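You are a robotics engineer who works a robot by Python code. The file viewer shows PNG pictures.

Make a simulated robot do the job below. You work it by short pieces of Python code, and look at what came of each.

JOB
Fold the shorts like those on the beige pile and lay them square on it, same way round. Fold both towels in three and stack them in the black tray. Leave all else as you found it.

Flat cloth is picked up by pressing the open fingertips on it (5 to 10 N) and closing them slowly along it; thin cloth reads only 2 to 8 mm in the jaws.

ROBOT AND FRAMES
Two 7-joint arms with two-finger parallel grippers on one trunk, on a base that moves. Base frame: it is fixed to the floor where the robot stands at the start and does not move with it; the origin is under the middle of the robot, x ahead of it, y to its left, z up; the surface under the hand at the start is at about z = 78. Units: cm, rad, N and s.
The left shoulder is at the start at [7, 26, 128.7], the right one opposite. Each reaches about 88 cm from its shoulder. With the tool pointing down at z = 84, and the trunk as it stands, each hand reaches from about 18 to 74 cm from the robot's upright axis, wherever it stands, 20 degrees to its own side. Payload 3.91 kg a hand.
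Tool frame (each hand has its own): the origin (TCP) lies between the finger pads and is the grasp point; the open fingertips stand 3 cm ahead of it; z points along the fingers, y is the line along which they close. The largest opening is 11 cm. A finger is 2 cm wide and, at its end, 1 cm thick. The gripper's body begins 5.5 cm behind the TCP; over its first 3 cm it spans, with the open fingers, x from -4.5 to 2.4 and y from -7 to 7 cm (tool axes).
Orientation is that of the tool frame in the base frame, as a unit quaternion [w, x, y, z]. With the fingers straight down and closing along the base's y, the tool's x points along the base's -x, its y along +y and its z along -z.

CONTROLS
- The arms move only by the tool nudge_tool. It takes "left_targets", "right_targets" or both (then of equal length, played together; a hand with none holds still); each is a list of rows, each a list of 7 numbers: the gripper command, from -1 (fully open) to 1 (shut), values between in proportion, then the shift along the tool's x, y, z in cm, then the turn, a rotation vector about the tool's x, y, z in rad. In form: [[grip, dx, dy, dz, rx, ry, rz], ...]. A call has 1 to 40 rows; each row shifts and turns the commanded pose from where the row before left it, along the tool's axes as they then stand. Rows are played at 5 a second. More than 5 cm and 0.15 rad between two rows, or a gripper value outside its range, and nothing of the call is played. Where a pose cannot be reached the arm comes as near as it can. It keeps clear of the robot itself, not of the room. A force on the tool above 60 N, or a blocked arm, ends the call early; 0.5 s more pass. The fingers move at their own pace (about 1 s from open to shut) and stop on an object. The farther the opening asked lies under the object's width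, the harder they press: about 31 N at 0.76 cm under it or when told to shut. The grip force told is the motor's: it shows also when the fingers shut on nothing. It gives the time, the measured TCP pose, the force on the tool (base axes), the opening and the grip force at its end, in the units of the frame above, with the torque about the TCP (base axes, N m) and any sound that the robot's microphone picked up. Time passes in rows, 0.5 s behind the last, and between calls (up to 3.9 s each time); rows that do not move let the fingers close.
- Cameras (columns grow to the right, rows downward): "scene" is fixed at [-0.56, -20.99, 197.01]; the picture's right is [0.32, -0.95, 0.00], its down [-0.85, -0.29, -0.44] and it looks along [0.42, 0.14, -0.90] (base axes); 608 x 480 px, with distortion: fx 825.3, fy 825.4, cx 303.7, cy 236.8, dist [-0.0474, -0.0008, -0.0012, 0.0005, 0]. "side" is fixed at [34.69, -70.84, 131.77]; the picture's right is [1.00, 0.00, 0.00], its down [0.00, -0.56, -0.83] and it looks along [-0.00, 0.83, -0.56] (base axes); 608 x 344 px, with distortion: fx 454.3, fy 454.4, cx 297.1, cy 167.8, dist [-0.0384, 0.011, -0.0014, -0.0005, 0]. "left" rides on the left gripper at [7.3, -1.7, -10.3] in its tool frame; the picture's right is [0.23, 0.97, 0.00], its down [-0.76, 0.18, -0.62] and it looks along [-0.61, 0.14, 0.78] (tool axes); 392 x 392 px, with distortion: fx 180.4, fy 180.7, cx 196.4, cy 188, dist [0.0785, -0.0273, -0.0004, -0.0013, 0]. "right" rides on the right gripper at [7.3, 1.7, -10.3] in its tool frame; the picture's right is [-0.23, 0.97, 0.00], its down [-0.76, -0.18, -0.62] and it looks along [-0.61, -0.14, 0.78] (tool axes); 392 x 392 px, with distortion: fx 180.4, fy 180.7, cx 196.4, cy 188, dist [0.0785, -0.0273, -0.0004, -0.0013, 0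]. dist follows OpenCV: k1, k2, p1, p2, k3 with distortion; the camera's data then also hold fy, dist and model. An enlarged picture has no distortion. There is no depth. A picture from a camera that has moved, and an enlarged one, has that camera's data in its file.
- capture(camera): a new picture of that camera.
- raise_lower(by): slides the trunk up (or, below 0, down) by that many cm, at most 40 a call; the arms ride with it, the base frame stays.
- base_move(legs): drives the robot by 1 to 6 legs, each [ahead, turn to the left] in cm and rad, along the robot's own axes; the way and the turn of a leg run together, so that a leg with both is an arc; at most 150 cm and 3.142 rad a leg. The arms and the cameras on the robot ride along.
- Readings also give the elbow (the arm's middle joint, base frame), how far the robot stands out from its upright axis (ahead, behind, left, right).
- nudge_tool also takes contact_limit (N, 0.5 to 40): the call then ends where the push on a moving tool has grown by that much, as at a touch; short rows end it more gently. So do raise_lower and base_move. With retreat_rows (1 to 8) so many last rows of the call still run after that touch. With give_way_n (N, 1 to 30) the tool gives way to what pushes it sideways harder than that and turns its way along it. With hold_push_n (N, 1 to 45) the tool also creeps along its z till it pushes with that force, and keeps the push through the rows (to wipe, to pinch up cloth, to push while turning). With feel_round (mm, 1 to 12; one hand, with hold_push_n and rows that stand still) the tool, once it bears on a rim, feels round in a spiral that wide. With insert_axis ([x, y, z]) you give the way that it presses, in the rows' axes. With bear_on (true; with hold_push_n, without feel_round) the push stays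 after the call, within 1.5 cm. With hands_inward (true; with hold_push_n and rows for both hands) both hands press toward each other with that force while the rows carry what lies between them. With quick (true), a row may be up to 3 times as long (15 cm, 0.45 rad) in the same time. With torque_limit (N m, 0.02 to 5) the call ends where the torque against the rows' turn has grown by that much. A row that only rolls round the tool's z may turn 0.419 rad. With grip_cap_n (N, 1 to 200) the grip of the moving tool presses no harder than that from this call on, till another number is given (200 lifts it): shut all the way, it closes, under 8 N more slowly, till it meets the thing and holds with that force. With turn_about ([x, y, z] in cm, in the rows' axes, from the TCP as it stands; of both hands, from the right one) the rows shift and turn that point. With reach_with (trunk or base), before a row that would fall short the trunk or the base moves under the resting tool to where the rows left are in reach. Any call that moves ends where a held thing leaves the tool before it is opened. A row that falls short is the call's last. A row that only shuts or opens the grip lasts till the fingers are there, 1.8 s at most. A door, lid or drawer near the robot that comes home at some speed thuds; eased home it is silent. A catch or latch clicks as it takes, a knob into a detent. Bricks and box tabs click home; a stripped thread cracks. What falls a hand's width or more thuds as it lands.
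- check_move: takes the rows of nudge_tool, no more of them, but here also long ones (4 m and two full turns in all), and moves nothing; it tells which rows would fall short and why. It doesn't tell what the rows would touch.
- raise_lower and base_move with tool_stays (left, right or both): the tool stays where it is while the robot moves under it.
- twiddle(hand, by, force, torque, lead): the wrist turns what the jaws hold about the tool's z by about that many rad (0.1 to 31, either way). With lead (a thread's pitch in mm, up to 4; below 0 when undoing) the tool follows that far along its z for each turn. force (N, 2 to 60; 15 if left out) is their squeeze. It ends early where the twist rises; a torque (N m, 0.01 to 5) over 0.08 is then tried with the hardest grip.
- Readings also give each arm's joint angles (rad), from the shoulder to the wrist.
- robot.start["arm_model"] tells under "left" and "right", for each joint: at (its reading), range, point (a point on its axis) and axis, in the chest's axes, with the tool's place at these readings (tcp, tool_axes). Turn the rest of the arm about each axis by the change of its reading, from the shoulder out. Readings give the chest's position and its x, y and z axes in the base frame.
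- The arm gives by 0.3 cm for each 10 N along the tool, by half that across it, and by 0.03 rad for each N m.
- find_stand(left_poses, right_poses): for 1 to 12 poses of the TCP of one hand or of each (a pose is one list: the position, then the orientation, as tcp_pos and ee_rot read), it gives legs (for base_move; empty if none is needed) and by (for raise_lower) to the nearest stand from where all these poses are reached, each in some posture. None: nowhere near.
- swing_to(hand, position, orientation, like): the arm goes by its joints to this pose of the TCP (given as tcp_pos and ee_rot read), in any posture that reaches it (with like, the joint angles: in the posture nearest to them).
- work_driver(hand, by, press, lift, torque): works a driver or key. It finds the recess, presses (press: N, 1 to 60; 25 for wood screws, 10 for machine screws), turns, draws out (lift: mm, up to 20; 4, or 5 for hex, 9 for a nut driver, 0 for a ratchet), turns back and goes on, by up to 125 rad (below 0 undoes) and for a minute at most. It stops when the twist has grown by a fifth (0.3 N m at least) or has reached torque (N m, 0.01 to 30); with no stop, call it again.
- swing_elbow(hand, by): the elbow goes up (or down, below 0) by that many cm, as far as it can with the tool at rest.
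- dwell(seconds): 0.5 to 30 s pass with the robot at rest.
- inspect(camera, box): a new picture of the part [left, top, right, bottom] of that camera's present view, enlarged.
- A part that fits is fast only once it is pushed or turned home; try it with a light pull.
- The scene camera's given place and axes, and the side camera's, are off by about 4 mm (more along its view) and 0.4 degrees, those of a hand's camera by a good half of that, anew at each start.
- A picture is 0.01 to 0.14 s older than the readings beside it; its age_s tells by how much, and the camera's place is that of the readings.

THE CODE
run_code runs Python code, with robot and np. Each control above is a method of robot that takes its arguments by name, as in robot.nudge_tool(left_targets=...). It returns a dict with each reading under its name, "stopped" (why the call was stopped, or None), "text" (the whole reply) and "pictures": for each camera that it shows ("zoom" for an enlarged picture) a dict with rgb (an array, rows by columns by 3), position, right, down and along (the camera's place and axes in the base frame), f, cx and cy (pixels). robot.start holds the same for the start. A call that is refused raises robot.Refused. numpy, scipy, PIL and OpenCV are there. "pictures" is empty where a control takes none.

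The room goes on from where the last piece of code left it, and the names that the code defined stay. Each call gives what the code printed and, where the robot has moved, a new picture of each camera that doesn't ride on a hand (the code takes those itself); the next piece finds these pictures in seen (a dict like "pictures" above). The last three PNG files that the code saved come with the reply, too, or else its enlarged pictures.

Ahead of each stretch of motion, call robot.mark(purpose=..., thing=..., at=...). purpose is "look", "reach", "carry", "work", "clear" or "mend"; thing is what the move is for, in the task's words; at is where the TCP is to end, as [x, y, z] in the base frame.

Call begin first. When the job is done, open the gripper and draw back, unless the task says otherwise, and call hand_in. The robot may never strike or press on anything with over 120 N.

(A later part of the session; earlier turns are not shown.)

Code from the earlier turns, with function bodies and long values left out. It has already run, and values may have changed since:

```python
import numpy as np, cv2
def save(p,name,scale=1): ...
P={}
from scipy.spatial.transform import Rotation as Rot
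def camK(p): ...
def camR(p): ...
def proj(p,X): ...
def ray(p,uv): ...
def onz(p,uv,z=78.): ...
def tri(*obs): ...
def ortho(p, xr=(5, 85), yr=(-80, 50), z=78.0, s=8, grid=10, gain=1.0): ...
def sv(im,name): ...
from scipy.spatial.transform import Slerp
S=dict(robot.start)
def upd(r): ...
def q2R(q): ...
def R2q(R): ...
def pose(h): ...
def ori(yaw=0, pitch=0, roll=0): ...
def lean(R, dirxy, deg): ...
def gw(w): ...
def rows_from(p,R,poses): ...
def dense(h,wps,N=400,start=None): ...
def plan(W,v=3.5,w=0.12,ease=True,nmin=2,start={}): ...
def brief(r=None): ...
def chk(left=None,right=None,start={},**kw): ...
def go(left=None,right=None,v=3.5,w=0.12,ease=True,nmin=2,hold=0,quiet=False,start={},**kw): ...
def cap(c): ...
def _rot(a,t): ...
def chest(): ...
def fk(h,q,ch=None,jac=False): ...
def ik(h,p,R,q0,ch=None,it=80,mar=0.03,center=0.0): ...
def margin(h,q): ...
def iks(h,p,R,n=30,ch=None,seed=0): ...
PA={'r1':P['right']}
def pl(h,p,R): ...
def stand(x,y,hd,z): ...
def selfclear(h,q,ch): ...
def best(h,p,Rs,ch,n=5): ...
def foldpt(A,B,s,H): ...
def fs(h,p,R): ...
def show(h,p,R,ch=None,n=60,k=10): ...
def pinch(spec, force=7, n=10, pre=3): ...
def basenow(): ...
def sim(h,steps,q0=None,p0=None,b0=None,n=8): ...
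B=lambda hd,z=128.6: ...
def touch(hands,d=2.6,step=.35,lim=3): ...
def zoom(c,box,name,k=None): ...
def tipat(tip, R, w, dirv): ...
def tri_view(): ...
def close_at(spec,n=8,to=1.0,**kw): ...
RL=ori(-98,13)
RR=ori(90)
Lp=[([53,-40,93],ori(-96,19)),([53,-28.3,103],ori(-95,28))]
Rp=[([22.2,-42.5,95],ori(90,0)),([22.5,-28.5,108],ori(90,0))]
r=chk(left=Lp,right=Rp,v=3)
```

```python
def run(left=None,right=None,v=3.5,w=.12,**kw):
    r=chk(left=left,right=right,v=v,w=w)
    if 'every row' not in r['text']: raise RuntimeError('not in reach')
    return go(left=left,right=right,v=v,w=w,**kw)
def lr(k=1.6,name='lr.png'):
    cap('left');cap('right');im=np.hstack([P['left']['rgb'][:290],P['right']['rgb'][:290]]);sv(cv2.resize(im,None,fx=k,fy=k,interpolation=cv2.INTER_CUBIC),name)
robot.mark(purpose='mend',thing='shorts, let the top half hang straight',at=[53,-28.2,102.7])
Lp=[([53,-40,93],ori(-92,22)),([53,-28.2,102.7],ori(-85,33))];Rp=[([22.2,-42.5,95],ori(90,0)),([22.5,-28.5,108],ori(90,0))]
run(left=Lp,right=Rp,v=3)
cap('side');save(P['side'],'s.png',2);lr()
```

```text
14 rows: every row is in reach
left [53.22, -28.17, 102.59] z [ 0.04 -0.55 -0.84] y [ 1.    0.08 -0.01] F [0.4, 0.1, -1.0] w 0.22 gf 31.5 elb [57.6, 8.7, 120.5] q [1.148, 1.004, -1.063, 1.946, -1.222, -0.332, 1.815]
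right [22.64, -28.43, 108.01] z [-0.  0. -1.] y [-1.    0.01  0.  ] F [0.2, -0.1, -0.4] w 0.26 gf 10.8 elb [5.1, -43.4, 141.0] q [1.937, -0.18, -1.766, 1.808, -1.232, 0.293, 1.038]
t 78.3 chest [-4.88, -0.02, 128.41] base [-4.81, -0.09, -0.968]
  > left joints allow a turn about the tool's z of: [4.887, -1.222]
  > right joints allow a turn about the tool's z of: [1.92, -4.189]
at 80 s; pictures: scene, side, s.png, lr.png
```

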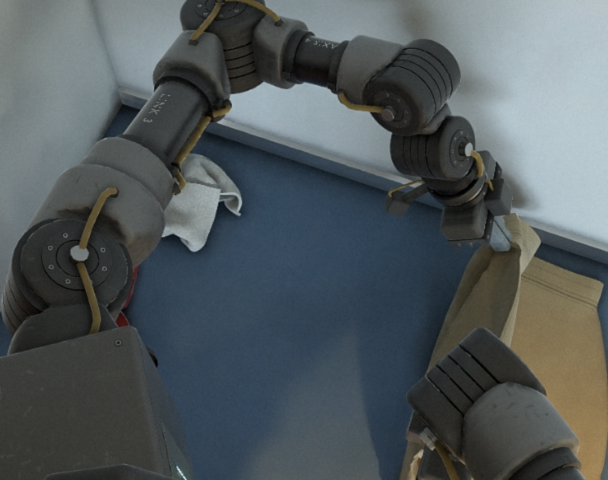

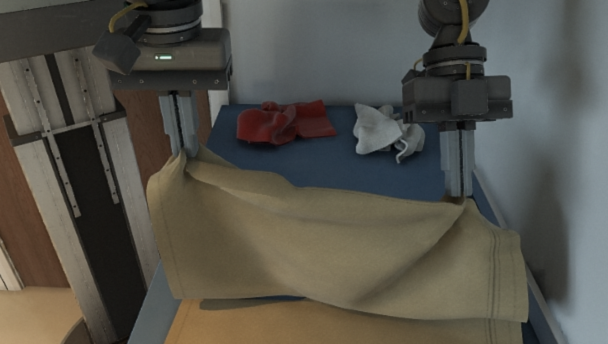

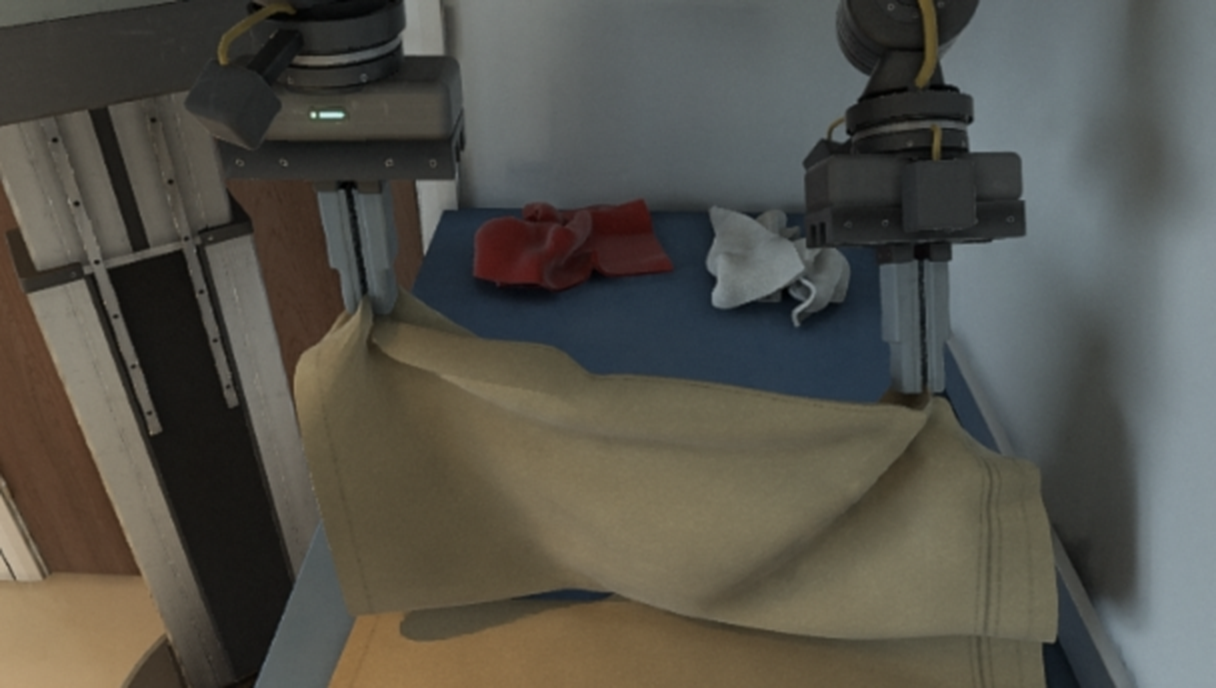

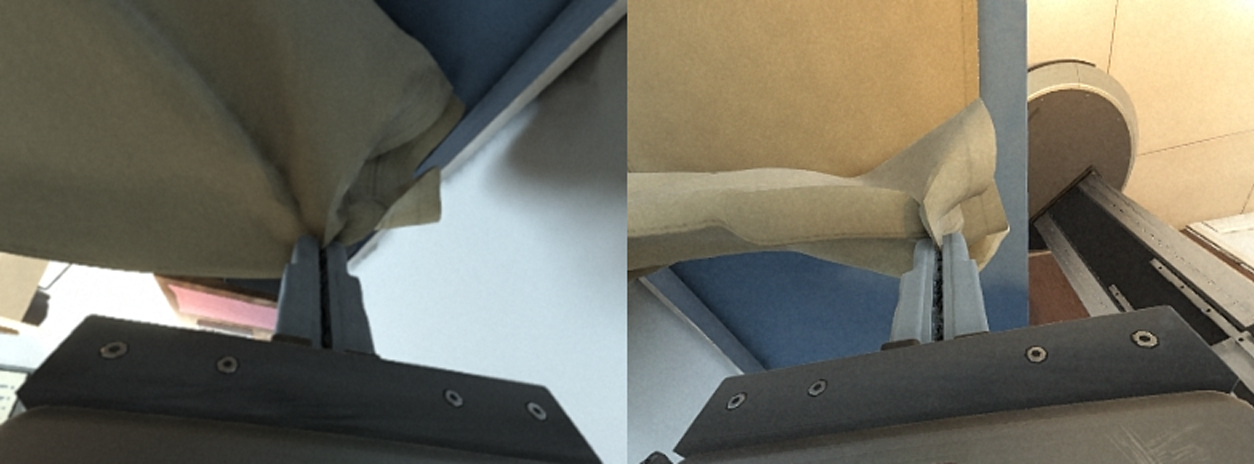

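```python
robot.mark(purpose='mend',thing='shorts, lay the top half down',at=[52.8,-47,84])
Lp=[([53,-38,95],ori(-92,26)),([52.8,-44.8,87.5],ori(-97,22)),([52.7,-46.8,84],ori(-98,20))];Rp=[([22.2,-41,97.5],ori(90,0)),([21.9,-49.7,88],ori(90)),([21.8,-52,83.7],ori(90))]
run(left=Lp,right=Rp,v=2.5)
lr();cap('scene');sv(ortho(P['scene'],xr=(10,70),yr=(-60,0),s=14,z=78.8,gain=1.4,grid=5),'o1.png')
a=ortho(P['left'],xr=(42,68),yr=(-58,-28),s=22,z=78.8,gain=1.2,grid=2);b=ortho(P['right'],xr=(10,36),yr=(-60,-30),s=22,z=78.8,gain=1.0,grid=2);sv(np.hstack([a,b]),'o3.png')
```

```text
16 rows: every row is in reach
left [52.63, -46.72, 83.98] z [-0.05 -0.34 -0.94] y [ 0.99 -0.14 -0.  ] F [0.1, 0.3, -0.2] w 0.22 gf 31.3 elb [45.0, -17.0, 115.6] q [1.203, 0.227, -1.372, 0.525, -1.0, -0.087, 0.998]
right [21.98, -52.02, 83.7] z [ 0. -0. -1.] y [-1. -0. -0.] F [0.2, 0.3, 0.1] w 0.26 gf 11.6 elb [1.8, -49.2, 122.8] q [1.466, -0.031, -2.208, 1.063, -0.953, 0.194, 0.22]
t 84.0 chest [-4.88, 0.02, 128.55] base [-4.81, -0.09, -0.966]
  > left joints allow a turn about the tool's z of: [4.887, -6.109]
  > right joints allow a turn about the tool's z of: [3.316, -3.491]
at 84 s; pictures: scene, side, lr.png, o1.png, o3.png
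```

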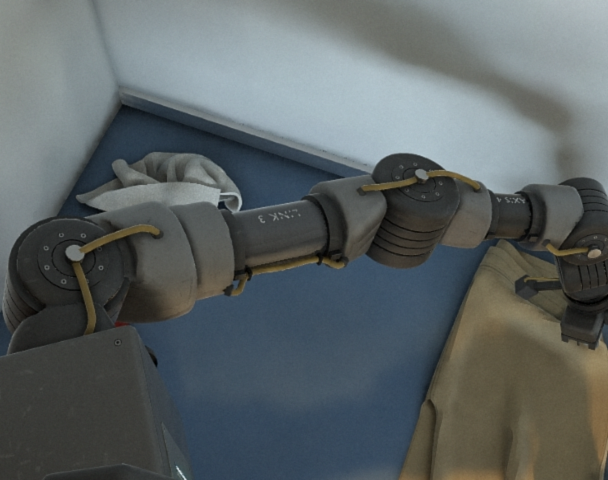

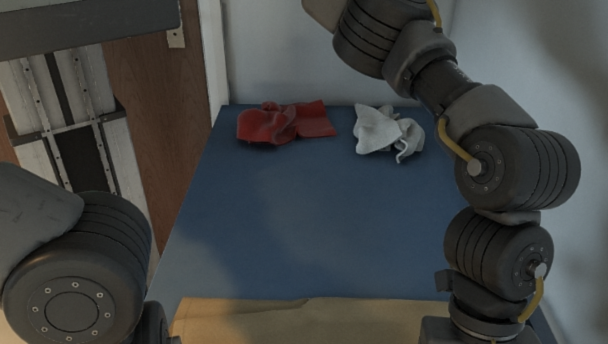

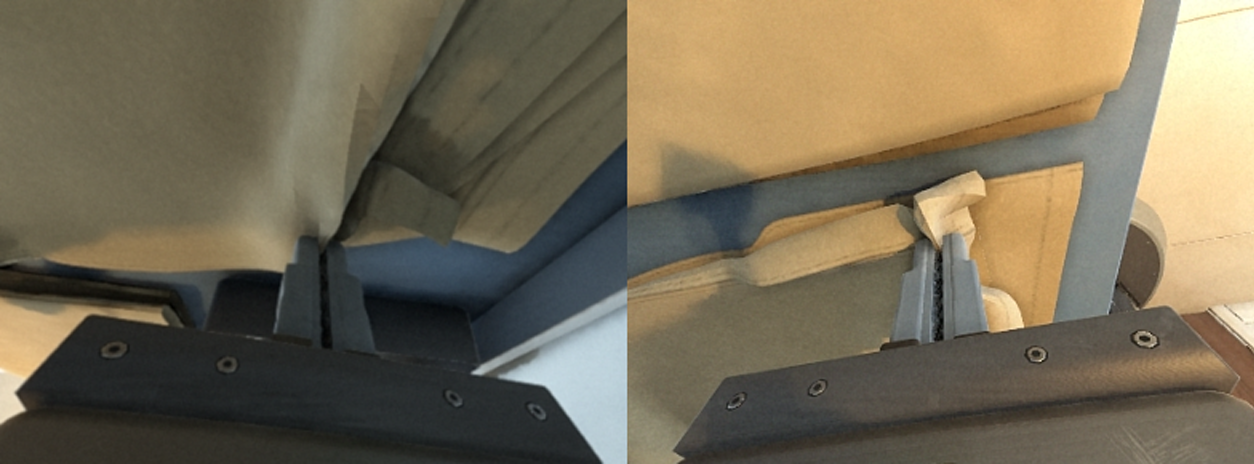

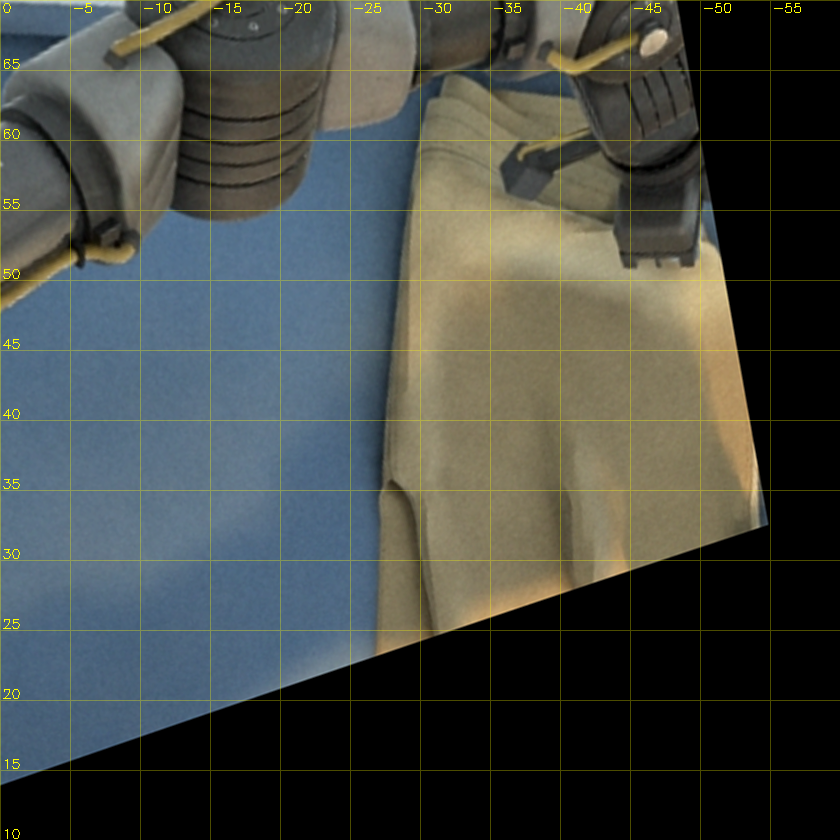

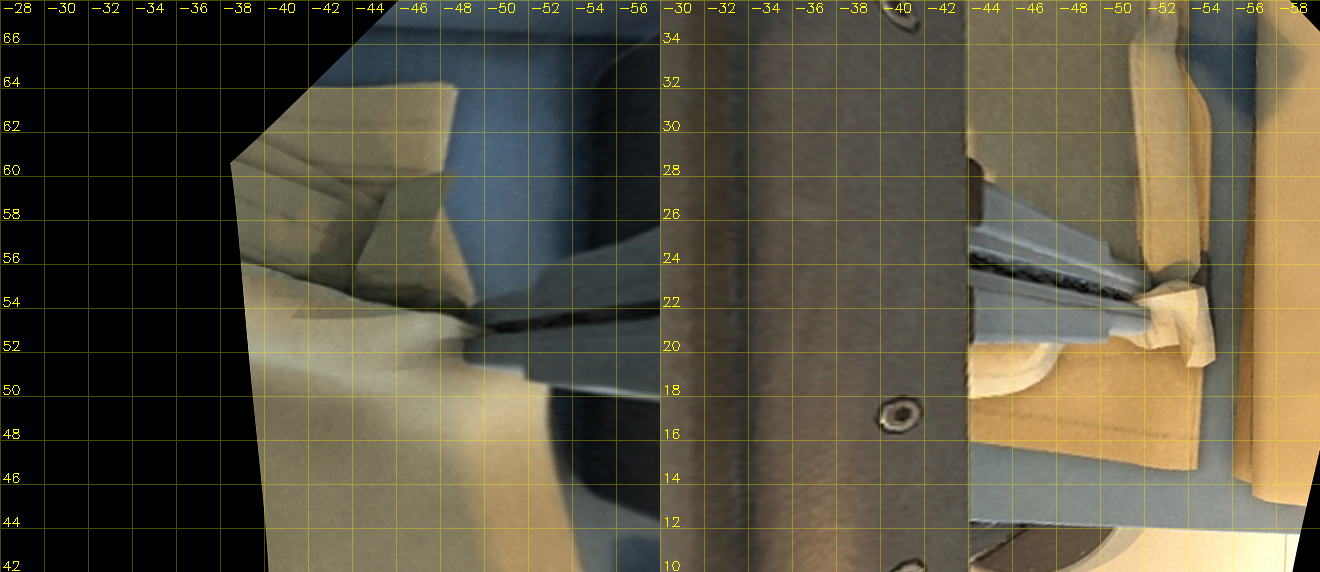

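```python
robot.mark(purpose='mend',thing='shorts, spread the top half and let go',at=[53.8,-47,82])
RL=ori(-98,17);RR=ori(90,8)
run(left=[([52.8,-47.0,82.05],RL)],right=[([21.9,-52.7,81.95],RR)],v=1,quiet=True)
r=upd(robot.dwell(seconds=.5));print(S['left_wrist_force'],S['right_wrist_force'],S['left_tcp_pos'],S['right_tcp_pos'])
close_at({'left':(1.6,-.1,-.1),'right':(-2.3,0,-.15)},to=gw(5.2),n=8)
robot.mark(purpose='clear',thing='shorts',at=[52,-43,91])
run(left=[([54.2,-46.5,85],RL),([52,-43,91],RL)],right=[([19.6,-52.6,85],RR),([21,-50,92],ori(90,0))],v=2.5,quiet=True)
lr();cap('scene');sv(ortho(P['scene'],xr=(10,70),yr=(-60,0),s=14,z=78.8,gain=1.4,grid=5),'o1.png')
a=ortho(P['left'],xr=(40,68),yr=(-58,-26),s=20,z=78.8,gain=1.2,grid=2);b=ortho(P['right'],xr=(10,38),yr=(-60,-24),s=20,z=78.8,gain=1.0,grid=2);sv(np.hstack([a,b]),'o3.png')
```

```text
4 rows: every row is in reach
[-0.2, 0.0, 1.6] [0.1, -0.1, 0.5] [52.8, -47.1, 82.18] [21.87, -52.71, 82.06]
left [54.4, -47.19, 82.04] z [-0.04 -0.29 -0.96] y [ 0.99 -0.14 -0.  ] F [0.2, 0.2, 0.1] w 5.22 gf 0.0 elb [40.2, -20.8, 115.4] q [1.274, 0.045, -2.295, 0.283, -0.644, 0.606, 1.548]
right [19.55, -52.78, 81.9] z [ 0.    0.14 -0.99] y [-1. -0. -0.] F [0.0, 0.1, 0.6] w 5.18 gf 0.2 elb [-0.1, -50.3, 121.1] q [1.422, 0.024, -2.208, 0.995, -0.925, 0.337, 0.113]
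t 87.9 chest [-4.92, -0.02, 128.49] base [-4.81, -0.09, -0.966]
  > left joints allow a turn about the tool's z of: [4.887, -1.396]
  > right joints allow a turn about the tool's z of: [3.491, -3.316]
7 rows: every row is in reach
at 90 s; pictures: scene, side, lr.png, o1.png, o3.png
```

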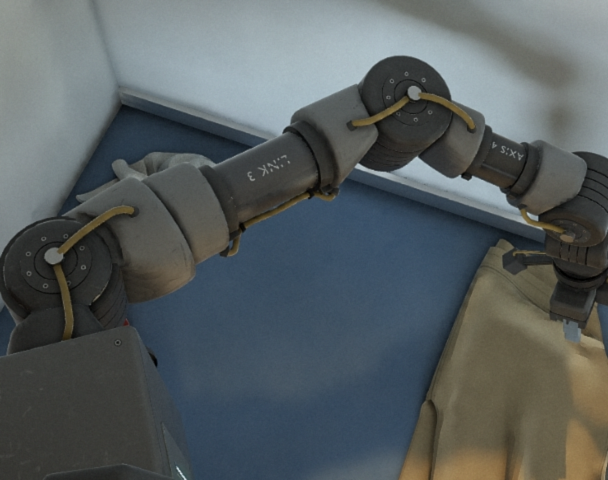

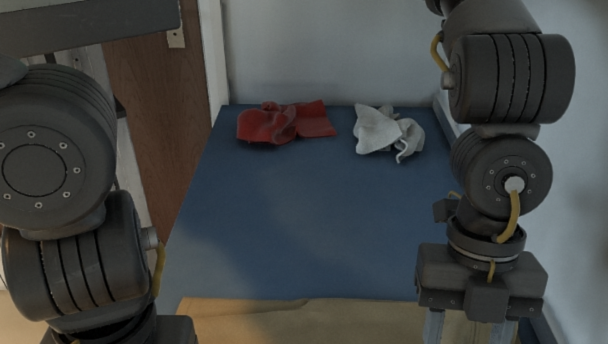

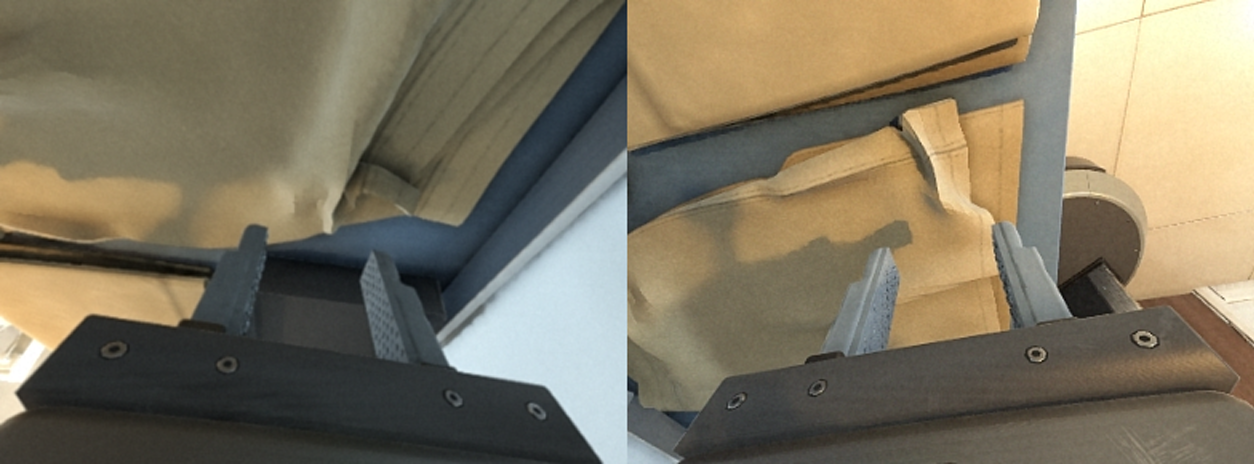

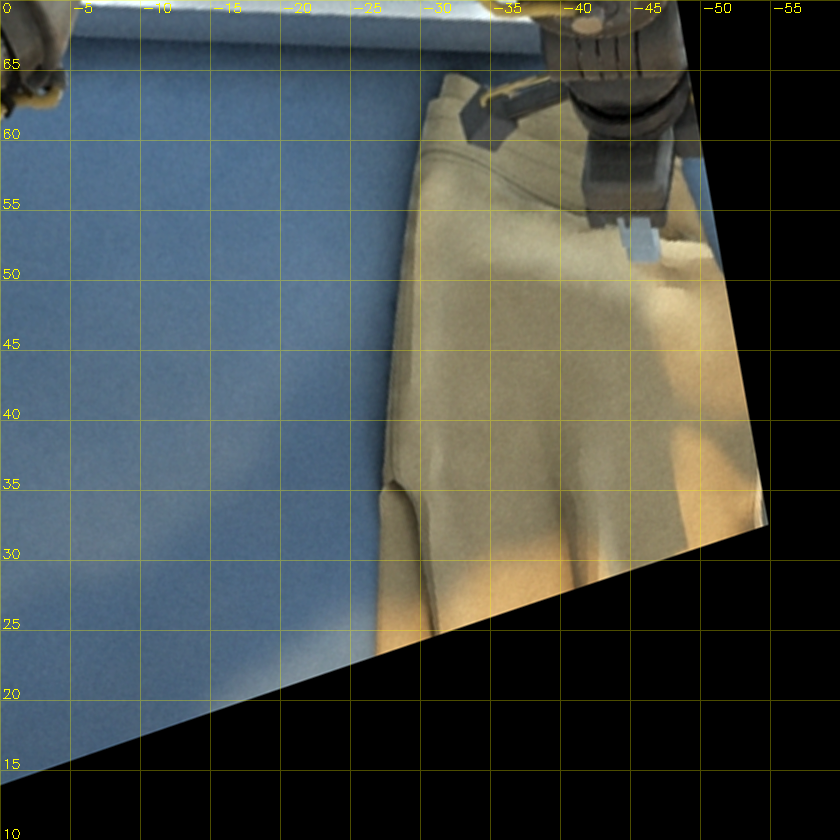

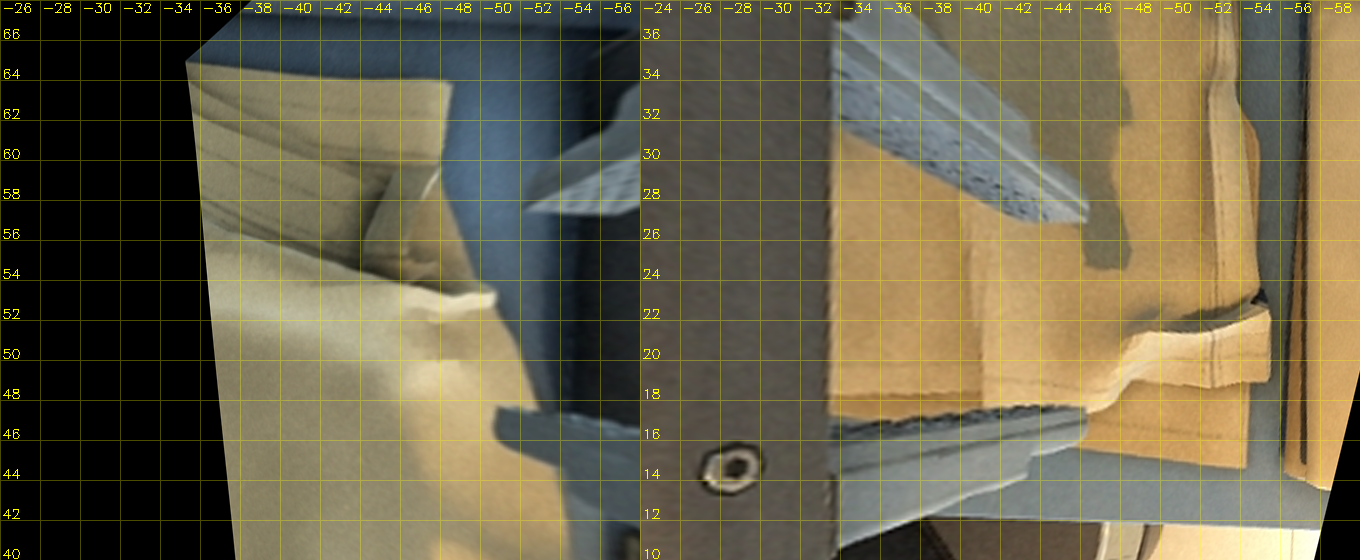

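```python
z1=PA['z1'];z1b=PA['z1b']
for n,a,b in [('top near-left',(44,231),(93,216)),('top far-left',(651,80),(682,71)),('waist right',(699,470),(700,450)),('near right',(287,650),(292,622)),('hem right',(605,613),(598,588)),('low near-left',(48,190),(95,179))]:
    a=np.array(a)/2;b=np.array(b)/2
    print(n,tri((z1,a),(z1b,b)),onz(z1,[a],80.3)[0],onz(z1b,[b],80.3)[0])
def rf(b,p): 
    c,s=np.cos(np.radians(b[2])),np.sin(np.radians(b[2]));return np.array([b[0]+c*p[0]-s*p[1],b[1]+s*p[0]+c*p[1],p[2]])
for x0,y0,hd in[(-14,-55,0),(-17,-52,-6)]:
    b=[x0,y0,hd,128.5];print(b)
    for h,yw,pk,yy in(('left',-95,[37.5,-30,81.5],-60),('right',85,[35.6,-50.5,81.5],-80.5)):
        sols=iks(h,pk,ori(yw),40,stand(*b));fam=[s for s in sols if abs(s[0][5])<1.0][:1]+[s for s in sols if s[0][5]<-1.3][:1]
        for q,_ in fam:
            print('start',q)
            y2=np.sign(yw)*90
            sim(h,[([pk[0],pk[1],112],lean(ori(yw),(1,0),10)),([41,yy,112],lean(ori(y2),(1,0),15)),([27,yy,97],lean(ori(y2),(1,0),30)),([13.5,yy,84],lean(ori(y2),(1,0),45)),([8,yy,89],None)],q0=q,p0=(np.array(pk,float),ori(yw)),b0=b)
```

```text
top near-left (array([ 15.26, -56.99,  81.76]), [0.03, 0.03]) [ 14.27 -57.39  80.3 ] [ 14.47 -57.33  80.3 ]
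top far-left (array([ 40.92, -57.37,  80.23]), [0.01, 0.01]) [ 40.92 -57.36  80.3 ] [ 40.91 -57.34  80.3 ]
waist right (array([ 40.11, -76.16,  80.9 ]), [0.01, 0.01]) [ 40.12 -76.63  80.3 ] [ 40.19 -76.59  80.3 ]
near right (array([ 13.21, -84.89,  79.91]), [0.06, 0.06]) [ 13.45 -84.59  80.3 ] [ 13.45 -84.42  80.3 ]
hem right (array([ 33.2 , -85.95,  80.19]), [0.02, 0.02]) [ 33.21 -85.87  80.3 ] [ 33.2  -85.81  80.3 ]
low near-left (array([ 15.08, -55.97,  79.7 ]), [0.01, 0.01]) [ 15.47 -55.84  80.3 ] [ 15.39 -55.85  80.3 ]
[-14, -55, 0, 128.5]
start [ 1.38  0.49 -2.02  1.49 -1.02 -0.13  0.92]
l [ 37.5 -30.  112. ] [-14.  -55.    0.  128.5] err 0.0 m 0.11 clr 14.7 [ 1.99  0.63 -1.87  1.98 -1.36  0.13  1.25] elb [ 22.37  -9.06 141.  ]
l [ 41. -60. 112.] [-14.  -55.    0.  128.5] err 0.0 m 0.13 clr 7.0 [ 1.99 -0.16 -1.9   1.41 -1.24  0.21  1.58] elb [ 26.64 -37.97 142.61]
l [ 27. -60.  97.] [-14.  -55.    0.  128.5] err 0.0 m 0.03 clr 6.5 [ 1.74 -0.37 -2.04  1.94 -1.38 -0.43  2.35] elb [ 26.56 -45.3  132.89]
l [ 13.5 -60.   84. ] [-14.  -55.    0.  128.5] err 7.9 m 0.03 clr 5.2 [ 1.21 -0.37 -2.26  1.9  -1.44 -1.    2.41] elb [ 24.09 -44.94 114.63]
l [  8. -60.  89.] [-14.  -55.    0.  128.5] err 11.4 m 0.03 clr 4.6 [ 1.34 -0.37 -2.16  2.14 -1.44 -0.86  2.52] elb [ 25.55 -45.12 118.9 ]
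start [ 0.37 -0.15  0.34  1.53 -0.77 -1.94 -1.19]
l [ 37.5 -30.  112. ] [-14.  -55.    0.  128.5] err 12.0 m 0.03 clr 2.8 [ 0.39  0.04 -0.08  2.22  0.09 -1.98 -1.64] elb [  9.94 -27.7   94.78]
l [ 41. -60. 112.] [-14.  -55.    0.  128.5] err 11.7 m 0.03 clr 2.4 [ 0.77 -0.37 -0.49  1.59 -0.09 -1.98 -0.9 ] elb [ 18.64 -44.06 105.41]
l [ 27. -60.  97.] [-14.  -55.    0.  128.5] err 6.0 m 0.03 clr -3.1 [ 0.52 -0.03 -1.13  2.02 -0.03 -1.98 -0.42] elb [ 12.48 -32.73  96.4 ]
l [ 13.5 -60.   84. ] [-14.  -55.    0.  128.5] err 1.1 m 0.03 clr 3.1 [ 0.75 -0.05 -2.06  1.94 -0.01 -1.98  0.5 ] elb [ 17.28 -33.71 100.09]
l [  8. -60.  89.] [-14.  -55.    0.  128.5] err 4.9 m 0.03 clr 2.5 [ 0.72  0.02 -2.    2.13 -0.13 -1.98  0.53] elb [ 16.65 -31.19  99.25]
start [ 1.24 -0.2  -1.82  0.98 -1.24 -0.17  1.27]
r [ 35.6 -50.5 112. ] [-14.  -55.    0.  128.5] err 0.0 m 0.04 clr 7.6 [ 1.92 -0.11 -1.71  1.56 -1.41  0.17  1.76] elb [ 27.76 -73.8  140.73]
r [ 41.  -80.5 112. ] [-14.  -55.    0.  128.5] err 0.0 m 0.08 clr 8.7 [ 2.04  0.61 -1.98  1.91 -1.24  0.07  1.28] elb [  22.23 -100.29  142.25]
r [ 27.  -80.5  97. ] [-14.  -55.    0.  128.5] err 0.2 m 0.03 clr 13.4 [ 1.88  0.39 -2.54  2.48 -0.93 -0.91  1.88] elb [ 27.3  -93.69 137.05]
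r [ 13.5 -80.5  84. ] [-14.  -55.    0.  128.5] err 1.6 m 0.03 clr 6.9 [ 1.02  0.55 -2.44  2.38 -0.75 -1.92  1.45] elb [ 19.74 -99.11 109.17]
r [  8.  -80.5  89. ] [-14.  -55.    0.  128.5] err 4.0 m 0.03 clr 6.6 [ 0.25  0.79 -1.39  2.48 -1.43 -1.98  1.28] elb [   0.19 -105.72  100.72]
start [ 0.45 -0.31 -0.46  1.23 -0.27 -1.77 -0.67]
r [ 35.6 -50.5 112. ] [-14.  -55.    0.  128.5] err 10.2 m 0.03 clr -1.4 [ 0.61 -0.23 -0.68  1.86  0.2  -1.98 -0.9 ] elb [ 15.3  -70.63  99.94]
r [ 41.  -80.5 112. ] [-14.  -55.    0.  128.5] err 10.9 m 0.03 clr 1.9 [ 0.48  0.09 -0.13  2.11  0.2  -1.98 -1.61] elb [ 12.81 -84.09  96.55]
r [ 27.  -80.5  97. ] [-14.  -55.    0.  128.5] err 8.7 m 0.03 clr -3.8 [ 0.07 -0.35  0.34  2.48 -0.4  -1.95 -1.66] elb [ -2.12 -69.01  92.89]
r [ 13.5 -80.5  84. ] [-14.  -55.    0.  128.5] err 1.0 m 0.03 clr 0.3 [-0.75 -0.01 -0.02  2.38  0.03 -0.84 -1.6 ] elb [-31.01 -80.52  98.75]
r [  8.  -80.5  89. ] [-14.  -55.    0.  128.5] err 2.3 m 0.03 clr 1.8 [-0.97 -0.03 -0.01  2.48  0.   -0.66 -1.6 ] elb [-36.9  -79.92 104.58]
[-17, -52, -6, 128.5]
start [ 1.4   0.53 -2.06  1.48 -0.99 -0.1   0.97]
l [ 37.5 -30.  112. ] [-17.  -52.   -6.  128.5] err 0.0 m 0.10 clr 15.1 [ 2.01  0.67 -1.9   1.96 -1.36  0.13  1.28] elb [ 23.17  -8.67 140.99]
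l [ 41. -60. 112.] [-17.  -52.   -6.  128.5] err 0.0 m 0.13 clr 7.5 [ 1.97 -0.13 -1.95  1.32 -1.25  0.23  1.55] elb [ 25.86 -38.09 142.06]
l [ 27. -60.  97.] [-17.  -52.   -6.  128.5] err 0.0 m 0.08 clr 6.8 [ 1.77 -0.32 -2.09  1.87 -1.31 -0.38  2.32] elb [ 25.15 -44.98 133.85]
l [ 13.5 -60.   84. ] [-17.  -52.   -6.  128.5] err 7.1 m 0.03 clr 5.6 [ 1.26 -0.37 -2.25  1.84 -1.44 -0.91  2.46] elb [ 22.55 -46.07 116.2 ]
l [  8. -60.  89.] [-17.  -52.   -6.  128.5] err 10.5 m 0.03 clr 5.7 [ 1.39 -0.37 -2.14  2.07 -1.44 -0.77  2.57] elb [ 23.84 -46.38 120.79]
start [ 0.4  -0.13  0.41  1.51 -0.82 -1.94 -1.11]
l [ 37.5 -30.  112. ] [-17.  -52.   -6.  128.5] err 12.0 m 0.03 clr 3.2 [ 0.4   0.07 -0.04  2.2   0.09 -1.98 -1.59] elb [  9.92 -26.18  94.91]
l [ 41. -60. 112.] [-17.  -52.   -6.  128.5] err 11.6 m 0.03 clr 3.4 [ 0.82 -0.28 -0.52  1.55  0.09 -1.98 -0.96] elb [ 18.91 -41.63 105.91]
l [ 27. -60.  97.] [-17.  -52.   -6.  128.5] err 5.4 m 0.03 clr 2.5 [ 0.57 -0.02 -1.08  1.95  0.02 -1.98 -0.41] elb [ 13.27 -32.35  97.39]
l [ 13.5 -60.   84. ] [-17.  -52.   -6.  128.5] err 0.9 m 0.03 clr 3.4 [ 0.74 -0.03 -1.95  1.87 -0.01 -1.98  0.46] elb [ 16.22 -33.33  99.8 ]
l [  8. -60.  89.] [-17.  -52.   -6.  128.5] err 4.7 m 0.03 clr 3.4 [ 0.69  0.04 -1.87  2.07 -0.16 -1.98  0.51] elb [ 15.36 -30.75  98.65]
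start [ 1.06 -0.32 -1.17  0.51 -1.34 -0.7   0.63]
r [ 35.6 -50.5 112. ] [-17.  -52.   -6.  128.5] err 0.0 m 0.04 clr 6.1 [ 1.89 -0.18 -1.71  1.36 -1.42  0.18  1.53] elb [ 22.59 -72.58 139.66]
r [ 41.  -80.5 112. ] [-17.  -52.   -6.  128.5] err 0.0 m 0.08 clr 8.2 [ 1.98  0.48 -1.97  1.64 -1.21  0.12  1.05] elb [ 17.47 -96.84 141.39]
r [ 27.  -80.5  97. ] [-17.  -52.   -6.  128.5] err 0.0 m 0.21 clr 14.1 [ 1.67  0.65 -2.08  2.3  -1.12 -0.75  1.46] elb [  16.31 -102.36  130.34]
r [ 13.5 -80.5  84. ] [-17.  -52.   -6.  128.5] err 0.0 m 0.11 clr 10.7 [ 1.12  0.54 -2.34  2.32 -1.15 -1.73  1.71] elb [ 14.04 -99.15 111.94]
r [  8.  -80.5  89. ] [-17.  -52.   -6.  128.5] err 1.8 m 0.03 clr 7.2 [ 1.13  0.53 -2.54  2.48 -0.78 -1.97  1.47] elb [ 14.07 -99.09 111.91]
start [ 0.73 -0.34 -0.4   0.76 -1.08 -1.54  0.01]
r [ 35.6 -50.5 112. ] [-17.  -52.   -6.  128.5] err 18.0 m 0.03 clr 3.3 [ 1.52 -0.37  0.29  0.06 -1.44 -1.74  0.19] elb [ 23.63 -69.45 129.76]
r [ 41.  -80.5 112. ] [-17.  -52.   -6.  128.5] err 10.4 m 0.03 clr 7.4 [ 1.53  0.04  0.41  0.06 -1.44 -1.98 -0.29] elb [ 24.15 -85.14 129.96]
r [ 27.  -80.5  97. ] [-17.  -52.   -6.  128.5] err 22.2 m 0.03 clr 11.1 [ 1.26  0.09  0.04  0.06 -1.44 -1.56 -0.36] elb [ 23.   -85.95 119.82]
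r [ 13.5 -80.5  84. ] [-17.  -52.   -6.  128.5] err 27.1 m 0.03 clr 4.7 [ 0.12  0.04  2.12  0.06 -1.44 -0.91 -2.97] elb [-10.85 -83.15  90.9 ]
r [  8.  -80.5  89. ] [-17.  -52.   -6.  128.5] err 28.1 m 0.03 clr 4.3 [ 0.1   0.08  2.54  0.06 -1.44 -1.43 -2.97] elb [-12.48 -83.27  90.85]
at 90 s; pictures: none, as the robot has not moved
```

```python
for x0,y0,hd,hd2 in[(-19,-57,0,0),(-19,-59,7,-12),(-17,-60,8,-15)]:
    b=[x0,y0,hd,128.5];b2=[x0,y0,hd2,128.5];print(b)
    for h,yw,pk,yy,q in(('left',-95,[37.5,-30,81.5],-60,[1.38,.49,-2.02,1.49,-1.02,-.13,.92]),('right',85,[35.6,-50.5,81.5],-80.5,[1.24,-.2,-1.82,.98,-1.24,-.17,1.27])):
        q,e,_=ik(h,pk,ori(yw),q,stand(*b));print('start',q,round(e,1))
        y2=np.sign(yw)*90-1.5
        sim(h,[([pk[0],pk[1],112],lean(ori(yw),(1,0),10)),([41,yy,112],lean(ori(y2),(1,0),15),b2),([27,yy,97],lean(ori(y2),(1,0),30)),([14.5,yy,84],lean(ori(y2),(1,0),45)),([10.5,yy,88],None)],q0=q,p0=(np.array(pk,float),ori(yw)),b0=b)
```

```text
[-19, -57, 0, 128.5]
start [ 1.39  0.44 -2.04  1.25 -1.    0.01  0.76] 0.0
l [ 37.5 -30.  112. ] [-19.  -57.    0.  128.5] err 0.0 m 0.11 clr 14.3 [ 1.96  0.61 -1.88  1.75 -1.36  0.14  1.04] elb [ 18.1  -11.67 140.15]
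l [ 41. -60. 112.] [-19.  -57.    0.  128.5] err 0.0 m 0.13 clr 7.4 [ 1.95 -0.15 -1.93  1.21 -1.25  0.23  1.36] elb [ 22.36 -39.55 141.03]
l [ 27. -60.  97.] [-19.  -57.    0.  128.5] err 0.0 m 0.15 clr 7.5 [ 1.74 -0.25 -2.06  1.87 -1.29 -0.44  2.12] elb [ 23.25 -43.06 133.18]
l [ 14.5 -60.   84. ] [-19.  -57.    0.  128.5] err 5.2 m 0.03 clr 5.8 [ 1.3  -0.37 -2.31  1.87 -1.44 -0.96  2.41] elb [ 20.13 -46.85 117.16]
l [ 10.5 -60.   88. ] [-19.  -57.    0.  128.5] err 7.7 m 0.03 clr 5.8 [ 1.41 -0.37 -2.24  2.07 -1.44 -0.85  2.5 ] elb [ 21.17 -46.99 121.1 ]
start [ 1.27 -0.37 -2.    0.56 -1.15  0.1   1.11] 0.4
r [ 35.6 -50.5 112. ] [-19.  -57.    0.  128.5] err 0.0 m 0.04 clr 6.3 [ 1.89 -0.2  -1.75  1.24 -1.42  0.2   1.53] elb [ 22.37 -72.55 139.44]
r [ 41.  -80.5 112. ] [-19.  -57.    0.  128.5] err 0.0 m 0.07 clr 8.1 [ 1.99  0.5  -1.98  1.67 -1.23  0.11  1.19] elb [ 19.58 -98.67 141.56]
r [ 27.  -80.5  97. ] [-19.  -57.    0.  128.5] err 0.0 m 0.19 clr 14.2 [ 1.7   0.55 -2.13  2.33 -1.21 -0.76  1.76] elb [  21.11 -100.53  131.36]
r [ 14.5 -80.5  84. ] [-19.  -57.    0.  128.5] err 1.6 m 0.03 clr 9.5 [ 1.19  0.48 -2.47  2.31 -0.6  -1.72  1.39] elb [ 18.7  -98.76 113.59]
r [ 10.5 -80.5  88. ] [-19.  -57.    0.  128.5] err 0.1 m 0.03 clr 4.8 [ 1.18  0.48 -2.54  2.48 -0.41 -1.91  1.24] elb [ 18.34 -99.04 113.13]
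[-19, -59, 7, 128.5]
start [ 1.38  0.27 -2.06  1.05 -1.01  0.1   0.64] 0.0
l [ 37.5 -30.  112. ] [-19.  -59.    7.  128.5] err 0.0 m 0.13 clr 12.8 [ 1.93  0.47 -1.87  1.59 -1.33  0.18  0.91] elb [ 15.49 -14.03 140.11]
l [ 41. -60. 112.] [-19.  -59.  -12.  128.5] err 0.0 m 0.14 clr 10.7 [ 1.97  0.2  -1.93  1.59 -1.29  0.13  1.56] elb [ 28.1  -37.63 142.28]
l [ 27. -60.  97.] [-19.  -59.  -12.  128.5] err 0.0 m 0.13 clr 9.0 [ 1.78 -0.08 -2.16  2.13 -1.34 -0.49  2.42] elb [ 27.91 -48.13 134.47]
l [ 14.5 -60.   84. ] [-19.  -59.  -12.  128.5] err 5.6 m 0.03 clr 6.3 [ 1.39 -0.37 -2.47  2.04 -1.44 -0.8   2.82] elb [ 22.43 -57.09 119.95]
l [ 10.5 -60.   88. ] [-19.  -59.  -12.  128.5] err 8.0 m 0.03 clr 6.3 [ 1.49 -0.37 -2.35  2.21 -1.44 -0.69  2.88] elb [ 22.99 -57.47 123.73]
start [ 1.26 -0.23 -1.84  0.69 -1.21 -0.05  1.16] 0.0
r [ 35.6 -50.5 112. ] [-19.  -59.    7.  128.5] err 0.0 m 0.04 clr 7.6 [ 1.9  -0.09 -1.76  1.36 -1.42  0.19  1.65] elb [ 25.26 -73.41 140.03]
r [ 41.  -80.5 112. ] [-19.  -59.  -12.  128.5] err 0.0 m 0.08 clr 8.5 [ 1.96  0.14 -1.98  1.38 -1.16  0.22  1.08] elb [ 16.22 -95.7  141.62]
r [ 27.  -80.5  97. ] [-19.  -59.  -12.  128.5] err 0.0 m 0.33 clr 10.9 [ 1.7   0.29 -2.06  2.12 -1.11 -0.65  1.59] elb [  16.48 -101.37  131.67]
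r [ 14.5 -80.5  84. ] [-19.  -59.  -12.  128.5] err 1.3 m 0.03 clr 9.0 [ 0.93  0.45 -1.86  2.2  -1.24 -1.59  1.38] elb [   6.27 -105.22  106.71]
r [ 10.5 -80.5  88. ] [-19.  -59.  -12.  128.5] err 0.0 m 0.11 clr 5.8 [ 0.75  0.61 -1.67  2.41 -0.88 -1.7   0.82] elb [  -0.5  -109.19  104.26]
[-17, -60, 8, 128.5]
start [ 1.39  0.31 -2.05  1.14 -1.01  0.05  0.67] 0.0
l [ 37.5 -30.  112. ] [-17.  -60.    8.  128.5] err 0.0 m 0.14 clr 13.1 [ 1.94  0.5  -1.87  1.66 -1.33  0.17  0.94] elb [ 16.04 -13.5  140.29]
l [ 41. -60. 112.] [-17.  -60.  -15.  128.5] err 0.0 m 0.14 clr 11.6 [ 2.    0.3  -1.93  1.77 -1.3   0.1   1.68] elb [ 31.13 -37.24 143.05]
l [ 27. -60.  97.] [-17.  -60.  -15.  128.5] err 0.0 m 0.10 clr 8.7 [ 1.8  -0.1  -2.22  2.26 -1.36 -0.51  2.62] elb [ 30.02 -52.25 135.02]
l [ 14.5 -60.   84. ] [-17.  -60.  -15.  128.5] err 6.7 m 0.03 clr 6.3 [ 1.39 -0.37 -2.51  2.12 -1.44 -0.78  2.97] elb [ 24.5  -60.18 119.82]
l [ 10.5 -60.   88. ] [-17.  -60.  -15.  128.5] err 9.0 m 0.03 clr 6.3 [ 1.48 -0.37 -2.36  2.26 -1.44 -0.65  2.97] elb [ 24.98 -60.63 123.37]
start [ 1.25 -0.19 -1.81  0.83 -1.23 -0.11  1.26] 0.0
r [ 35.6 -50.5 112. ] [-17.  -60.    8.  128.5] err 0.0 m 0.04 clr 7.8 [ 1.91 -0.08 -1.75  1.44 -1.42  0.19  1.75] elb [ 27.41 -73.8  140.45]
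r [ 41.  -80.5 112. ] [-17.  -60.  -15.  128.5] err 0.0 m 0.09 clr 8.4 [ 1.97  0.08 -1.97  1.41 -1.14  0.22  1.13] elb [ 16.79 -96.24 142.06]
r [ 27.  -80.5  97. ] [-17.  -60.  -15.  128.5] err 0.0 m 0.34 clr 10.1 [ 1.71  0.19 -2.07  2.13 -1.12 -0.65  1.65] elb [  17.66 -100.92  132.1 ]
r [ 14.5 -80.5  84. ] [-17.  -60.  -15.  128.5] err 1.7 m 0.03 clr 8.3 [ 0.87  0.43 -1.81  2.2  -1.22 -1.61  1.27] elb [   5.05 -106.23  104.84]
r [ 10.5 -80.5  88. ] [-17.  -60.  -15.  128.5] err 0.0 m 0.10 clr 4.9 [ 0.7   0.56 -1.65  2.41 -0.89 -1.73  0.77] elb [  -1.19 -109.29  102.57]
at 90 s; pictures: none, as the robot has not moved
```

```python
def follow(h,q,poses,ch,n=6):
    p,R=poses[0];q,e,_=ik(h,p,R,q,ch);w=e;p=np.array(p,float)
    for p1,R1 in poses[1:]:
        p1=np.array(p1,float);sl=Slerp([0,1],Rot.concatenate([R,R1]))
        for s in np.linspace(0,1,n+1)[1:]:
            q,e,_=ik(h,p*(1-s)+p1*s,sl(s),q,ch,it=30,center=.03);w=max(w,e)
        p,R=p1,R1
    return w,q
for zt in(128.5,140):
  for tilt in(30,42):
    print('trunk',zt,'tilt',tilt)
    for xr in(28,33,38):
        print(xr,[round(follow('left',[1.97,.2,-1.93,1.59,-1.29,.13,1.56],[([xr+26,yr,112],lean(ori(-90),(1,0),15)),([xr+13,yr,97],lean(ori(-90),(1,0),25)),([xr,yr,84],lean(ori(-90),(1,0),tilt)),([xr-2,yr,88],lean(ori(-90),(1,0),tilt))],stand(0,0,0,zt))[0],1) for yr in(-4,2,8,14,20)])
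```

```text
trunk 128.5 tilt 30
28 [5.5, 4.7, 4.3, 4.2, 6.3]
33 [3.3, 2.4, 1.9, 2.1, 2.8]
38 [1.2, 0.2, 0.0, 0.0, 0.4]
trunk 128.5 tilt 42
28 [8.6, 8.1, 8.2, 7.9, 4.1]
33 [6.4, 5.8, 5.6, 5.8, 3.0]
38 [4.1, 3.5, 3.1, 3.7, 3.7]
trunk 140 tilt 30
28 [2.7, 2.3, 2.3, 2.7, 0.0]
33 [0.8, 0.2, 0.3, 0.0, 0.0]
38 [0.0, 0.0, 0.0, 0.0, 0.0]
trunk 140 tilt 42
28 [5.3, 5.3, 5.8, 1.8, 0.3]
33 [3.3, 3.2, 3.6, 0.0, 0.0]
38 [0.0, 0.0, 0.0, 0.0, 0.0]
at 90 s; pictures: none, as the robot has not moved
```

```python
def tob(p,yaw,bfrom,bto):
    # pose planned for stand bfrom -> same robot-relative pose at stand bto
    c,s=np.cos(np.radians(bfrom[2])),np.sin(np.radians(bfrom[2]));d=np.array(p[:2])-np.array(bfrom[:2])
    return rf(bto,[c*d[0]+s*d[1],-s*d[0]+c*d[1],p[2]]),yaw-bfrom[2]+bto[2]
b=basenow();B2=[-19.5,-59,7];print(b)
pL,yL=tob([37.5,-30,94],-96,B2,b);pR,yR=tob([35.4,-51,94],84,B2,b);print(pL,yL,pR,yR)
robot.mark(purpose='reach',thing='shorts, cross fold line',at=[37.5,-30,94])
run(left=[(pL,ori(yL),gw(7))],right=[(pR,ori(yR),gw(7))],w=.14)
```

```text
[ -4.67  -0.36 -55.55 128.49]
[ 47.34 -37.57  94.  ] -158.5487246729396 [ 27.74 -45.39  94.  ] 21.4512753270604
11 rows: every row is in reach
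left [47.4, -37.56, 93.91] z [ 0. -0. -1.] y [ 0.37 -0.93  0.  ] F [0.2, -0.1, -0.3] w 7.1 gf 0.2 elb [49.3, -15.7, 130.2] q [1.662, 0.332, -2.103, 1.311, -1.098, 0.204, 0.78]
right [27.75, -45.41, 93.95] z [-0.  0. -1.] y [-0.37  0.93  0.  ] F [-0.3, -0.2, 0.1] w 6.88 gf 0.1 elb [5.2, -46.6, 127.61] q [1.58, -0.136, -1.946, 1.11, -1.236, 0.175, 1.497]
t 92.6 chest [-4.9, -0.02, 128.41] base [-4.81, -0.09, -0.966]
  > left joints allow a turn about the tool's z of: [4.014, -2.443]
  > right joints allow a turn about the tool's z of: [1.571, -4.887]
at 93 s; pictures: scene, side
```

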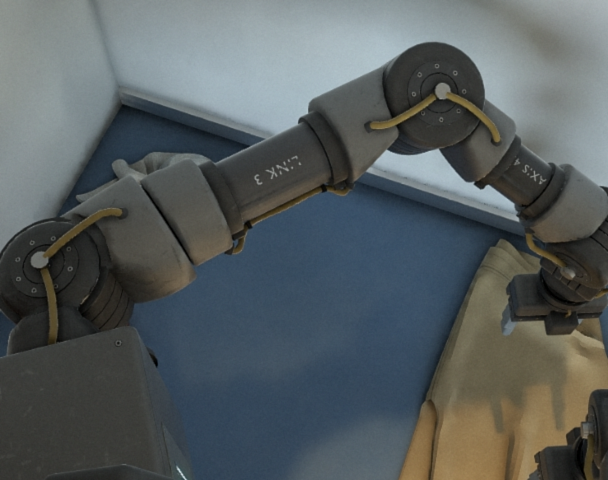

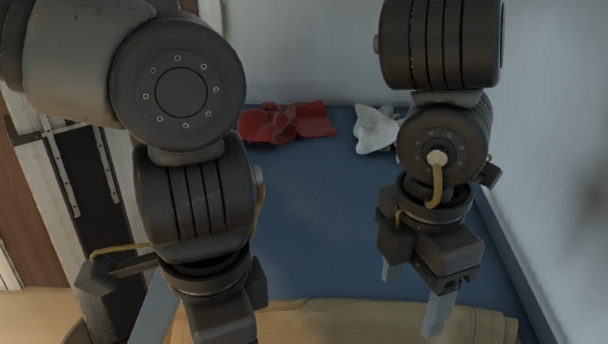

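```python
PA['l5']=cap('left');PA['r5']=cap('right')
robot.mark(purpose='reach',thing='shorts, cross fold line',at=[37.5,-30,94])
r=upd(robot.base_move(legs=[[0,-0.60],[12,-0.28],[48.5,0],[0,1.97]]));brief(r);print(basenow())
lr();cap('scene');sv(ortho(P['scene'],xr=(10,70),yr=(-60,0),s=14,z=78.8,gain=1.4,grid=5),'o1.png')
a=ortho(P['left'],xr=(10,68),yr=(-62,-20),s=14,z=78.8,gain=1.2,grid=5);b=ortho(P['right'],xr=(10,68),yr=(-62,-20),s=14,z=78.8,gain=1.0,grid=5);sv(np.hstack([a,b]),'o3.png')
```

```text
left [37.73, -29.76, 93.96] z [ 0. -0. -1.] y [ 0.99 -0.11  0.  ] F [0.0, 0.1, -0.1] w 7.1 gf 0.0 elb [19.4, -17.9, 130.1] q [1.66, 0.33, -2.1, 1.309, -1.103, 0.204, 0.778]
right [35.46, -50.75, 93.95] z [-0. -0. -1.] y [-0.99  0.11  0.  ] F [-0.1, -0.1, 0.0] w 6.88 gf 0.1 elb [25.9, -71.2, 127.6] q [1.58, -0.136, -1.944, 1.11, -1.237, 0.173, 1.496]
t 103.0 chest [-19.94, -58.33, 128.41] base [-19.91, -58.2, 0.11]
[-19.52 -58.28   6.5  128.41]
at 103 s; pictures: scene, side, lr.png, o1.png, o3.png
```

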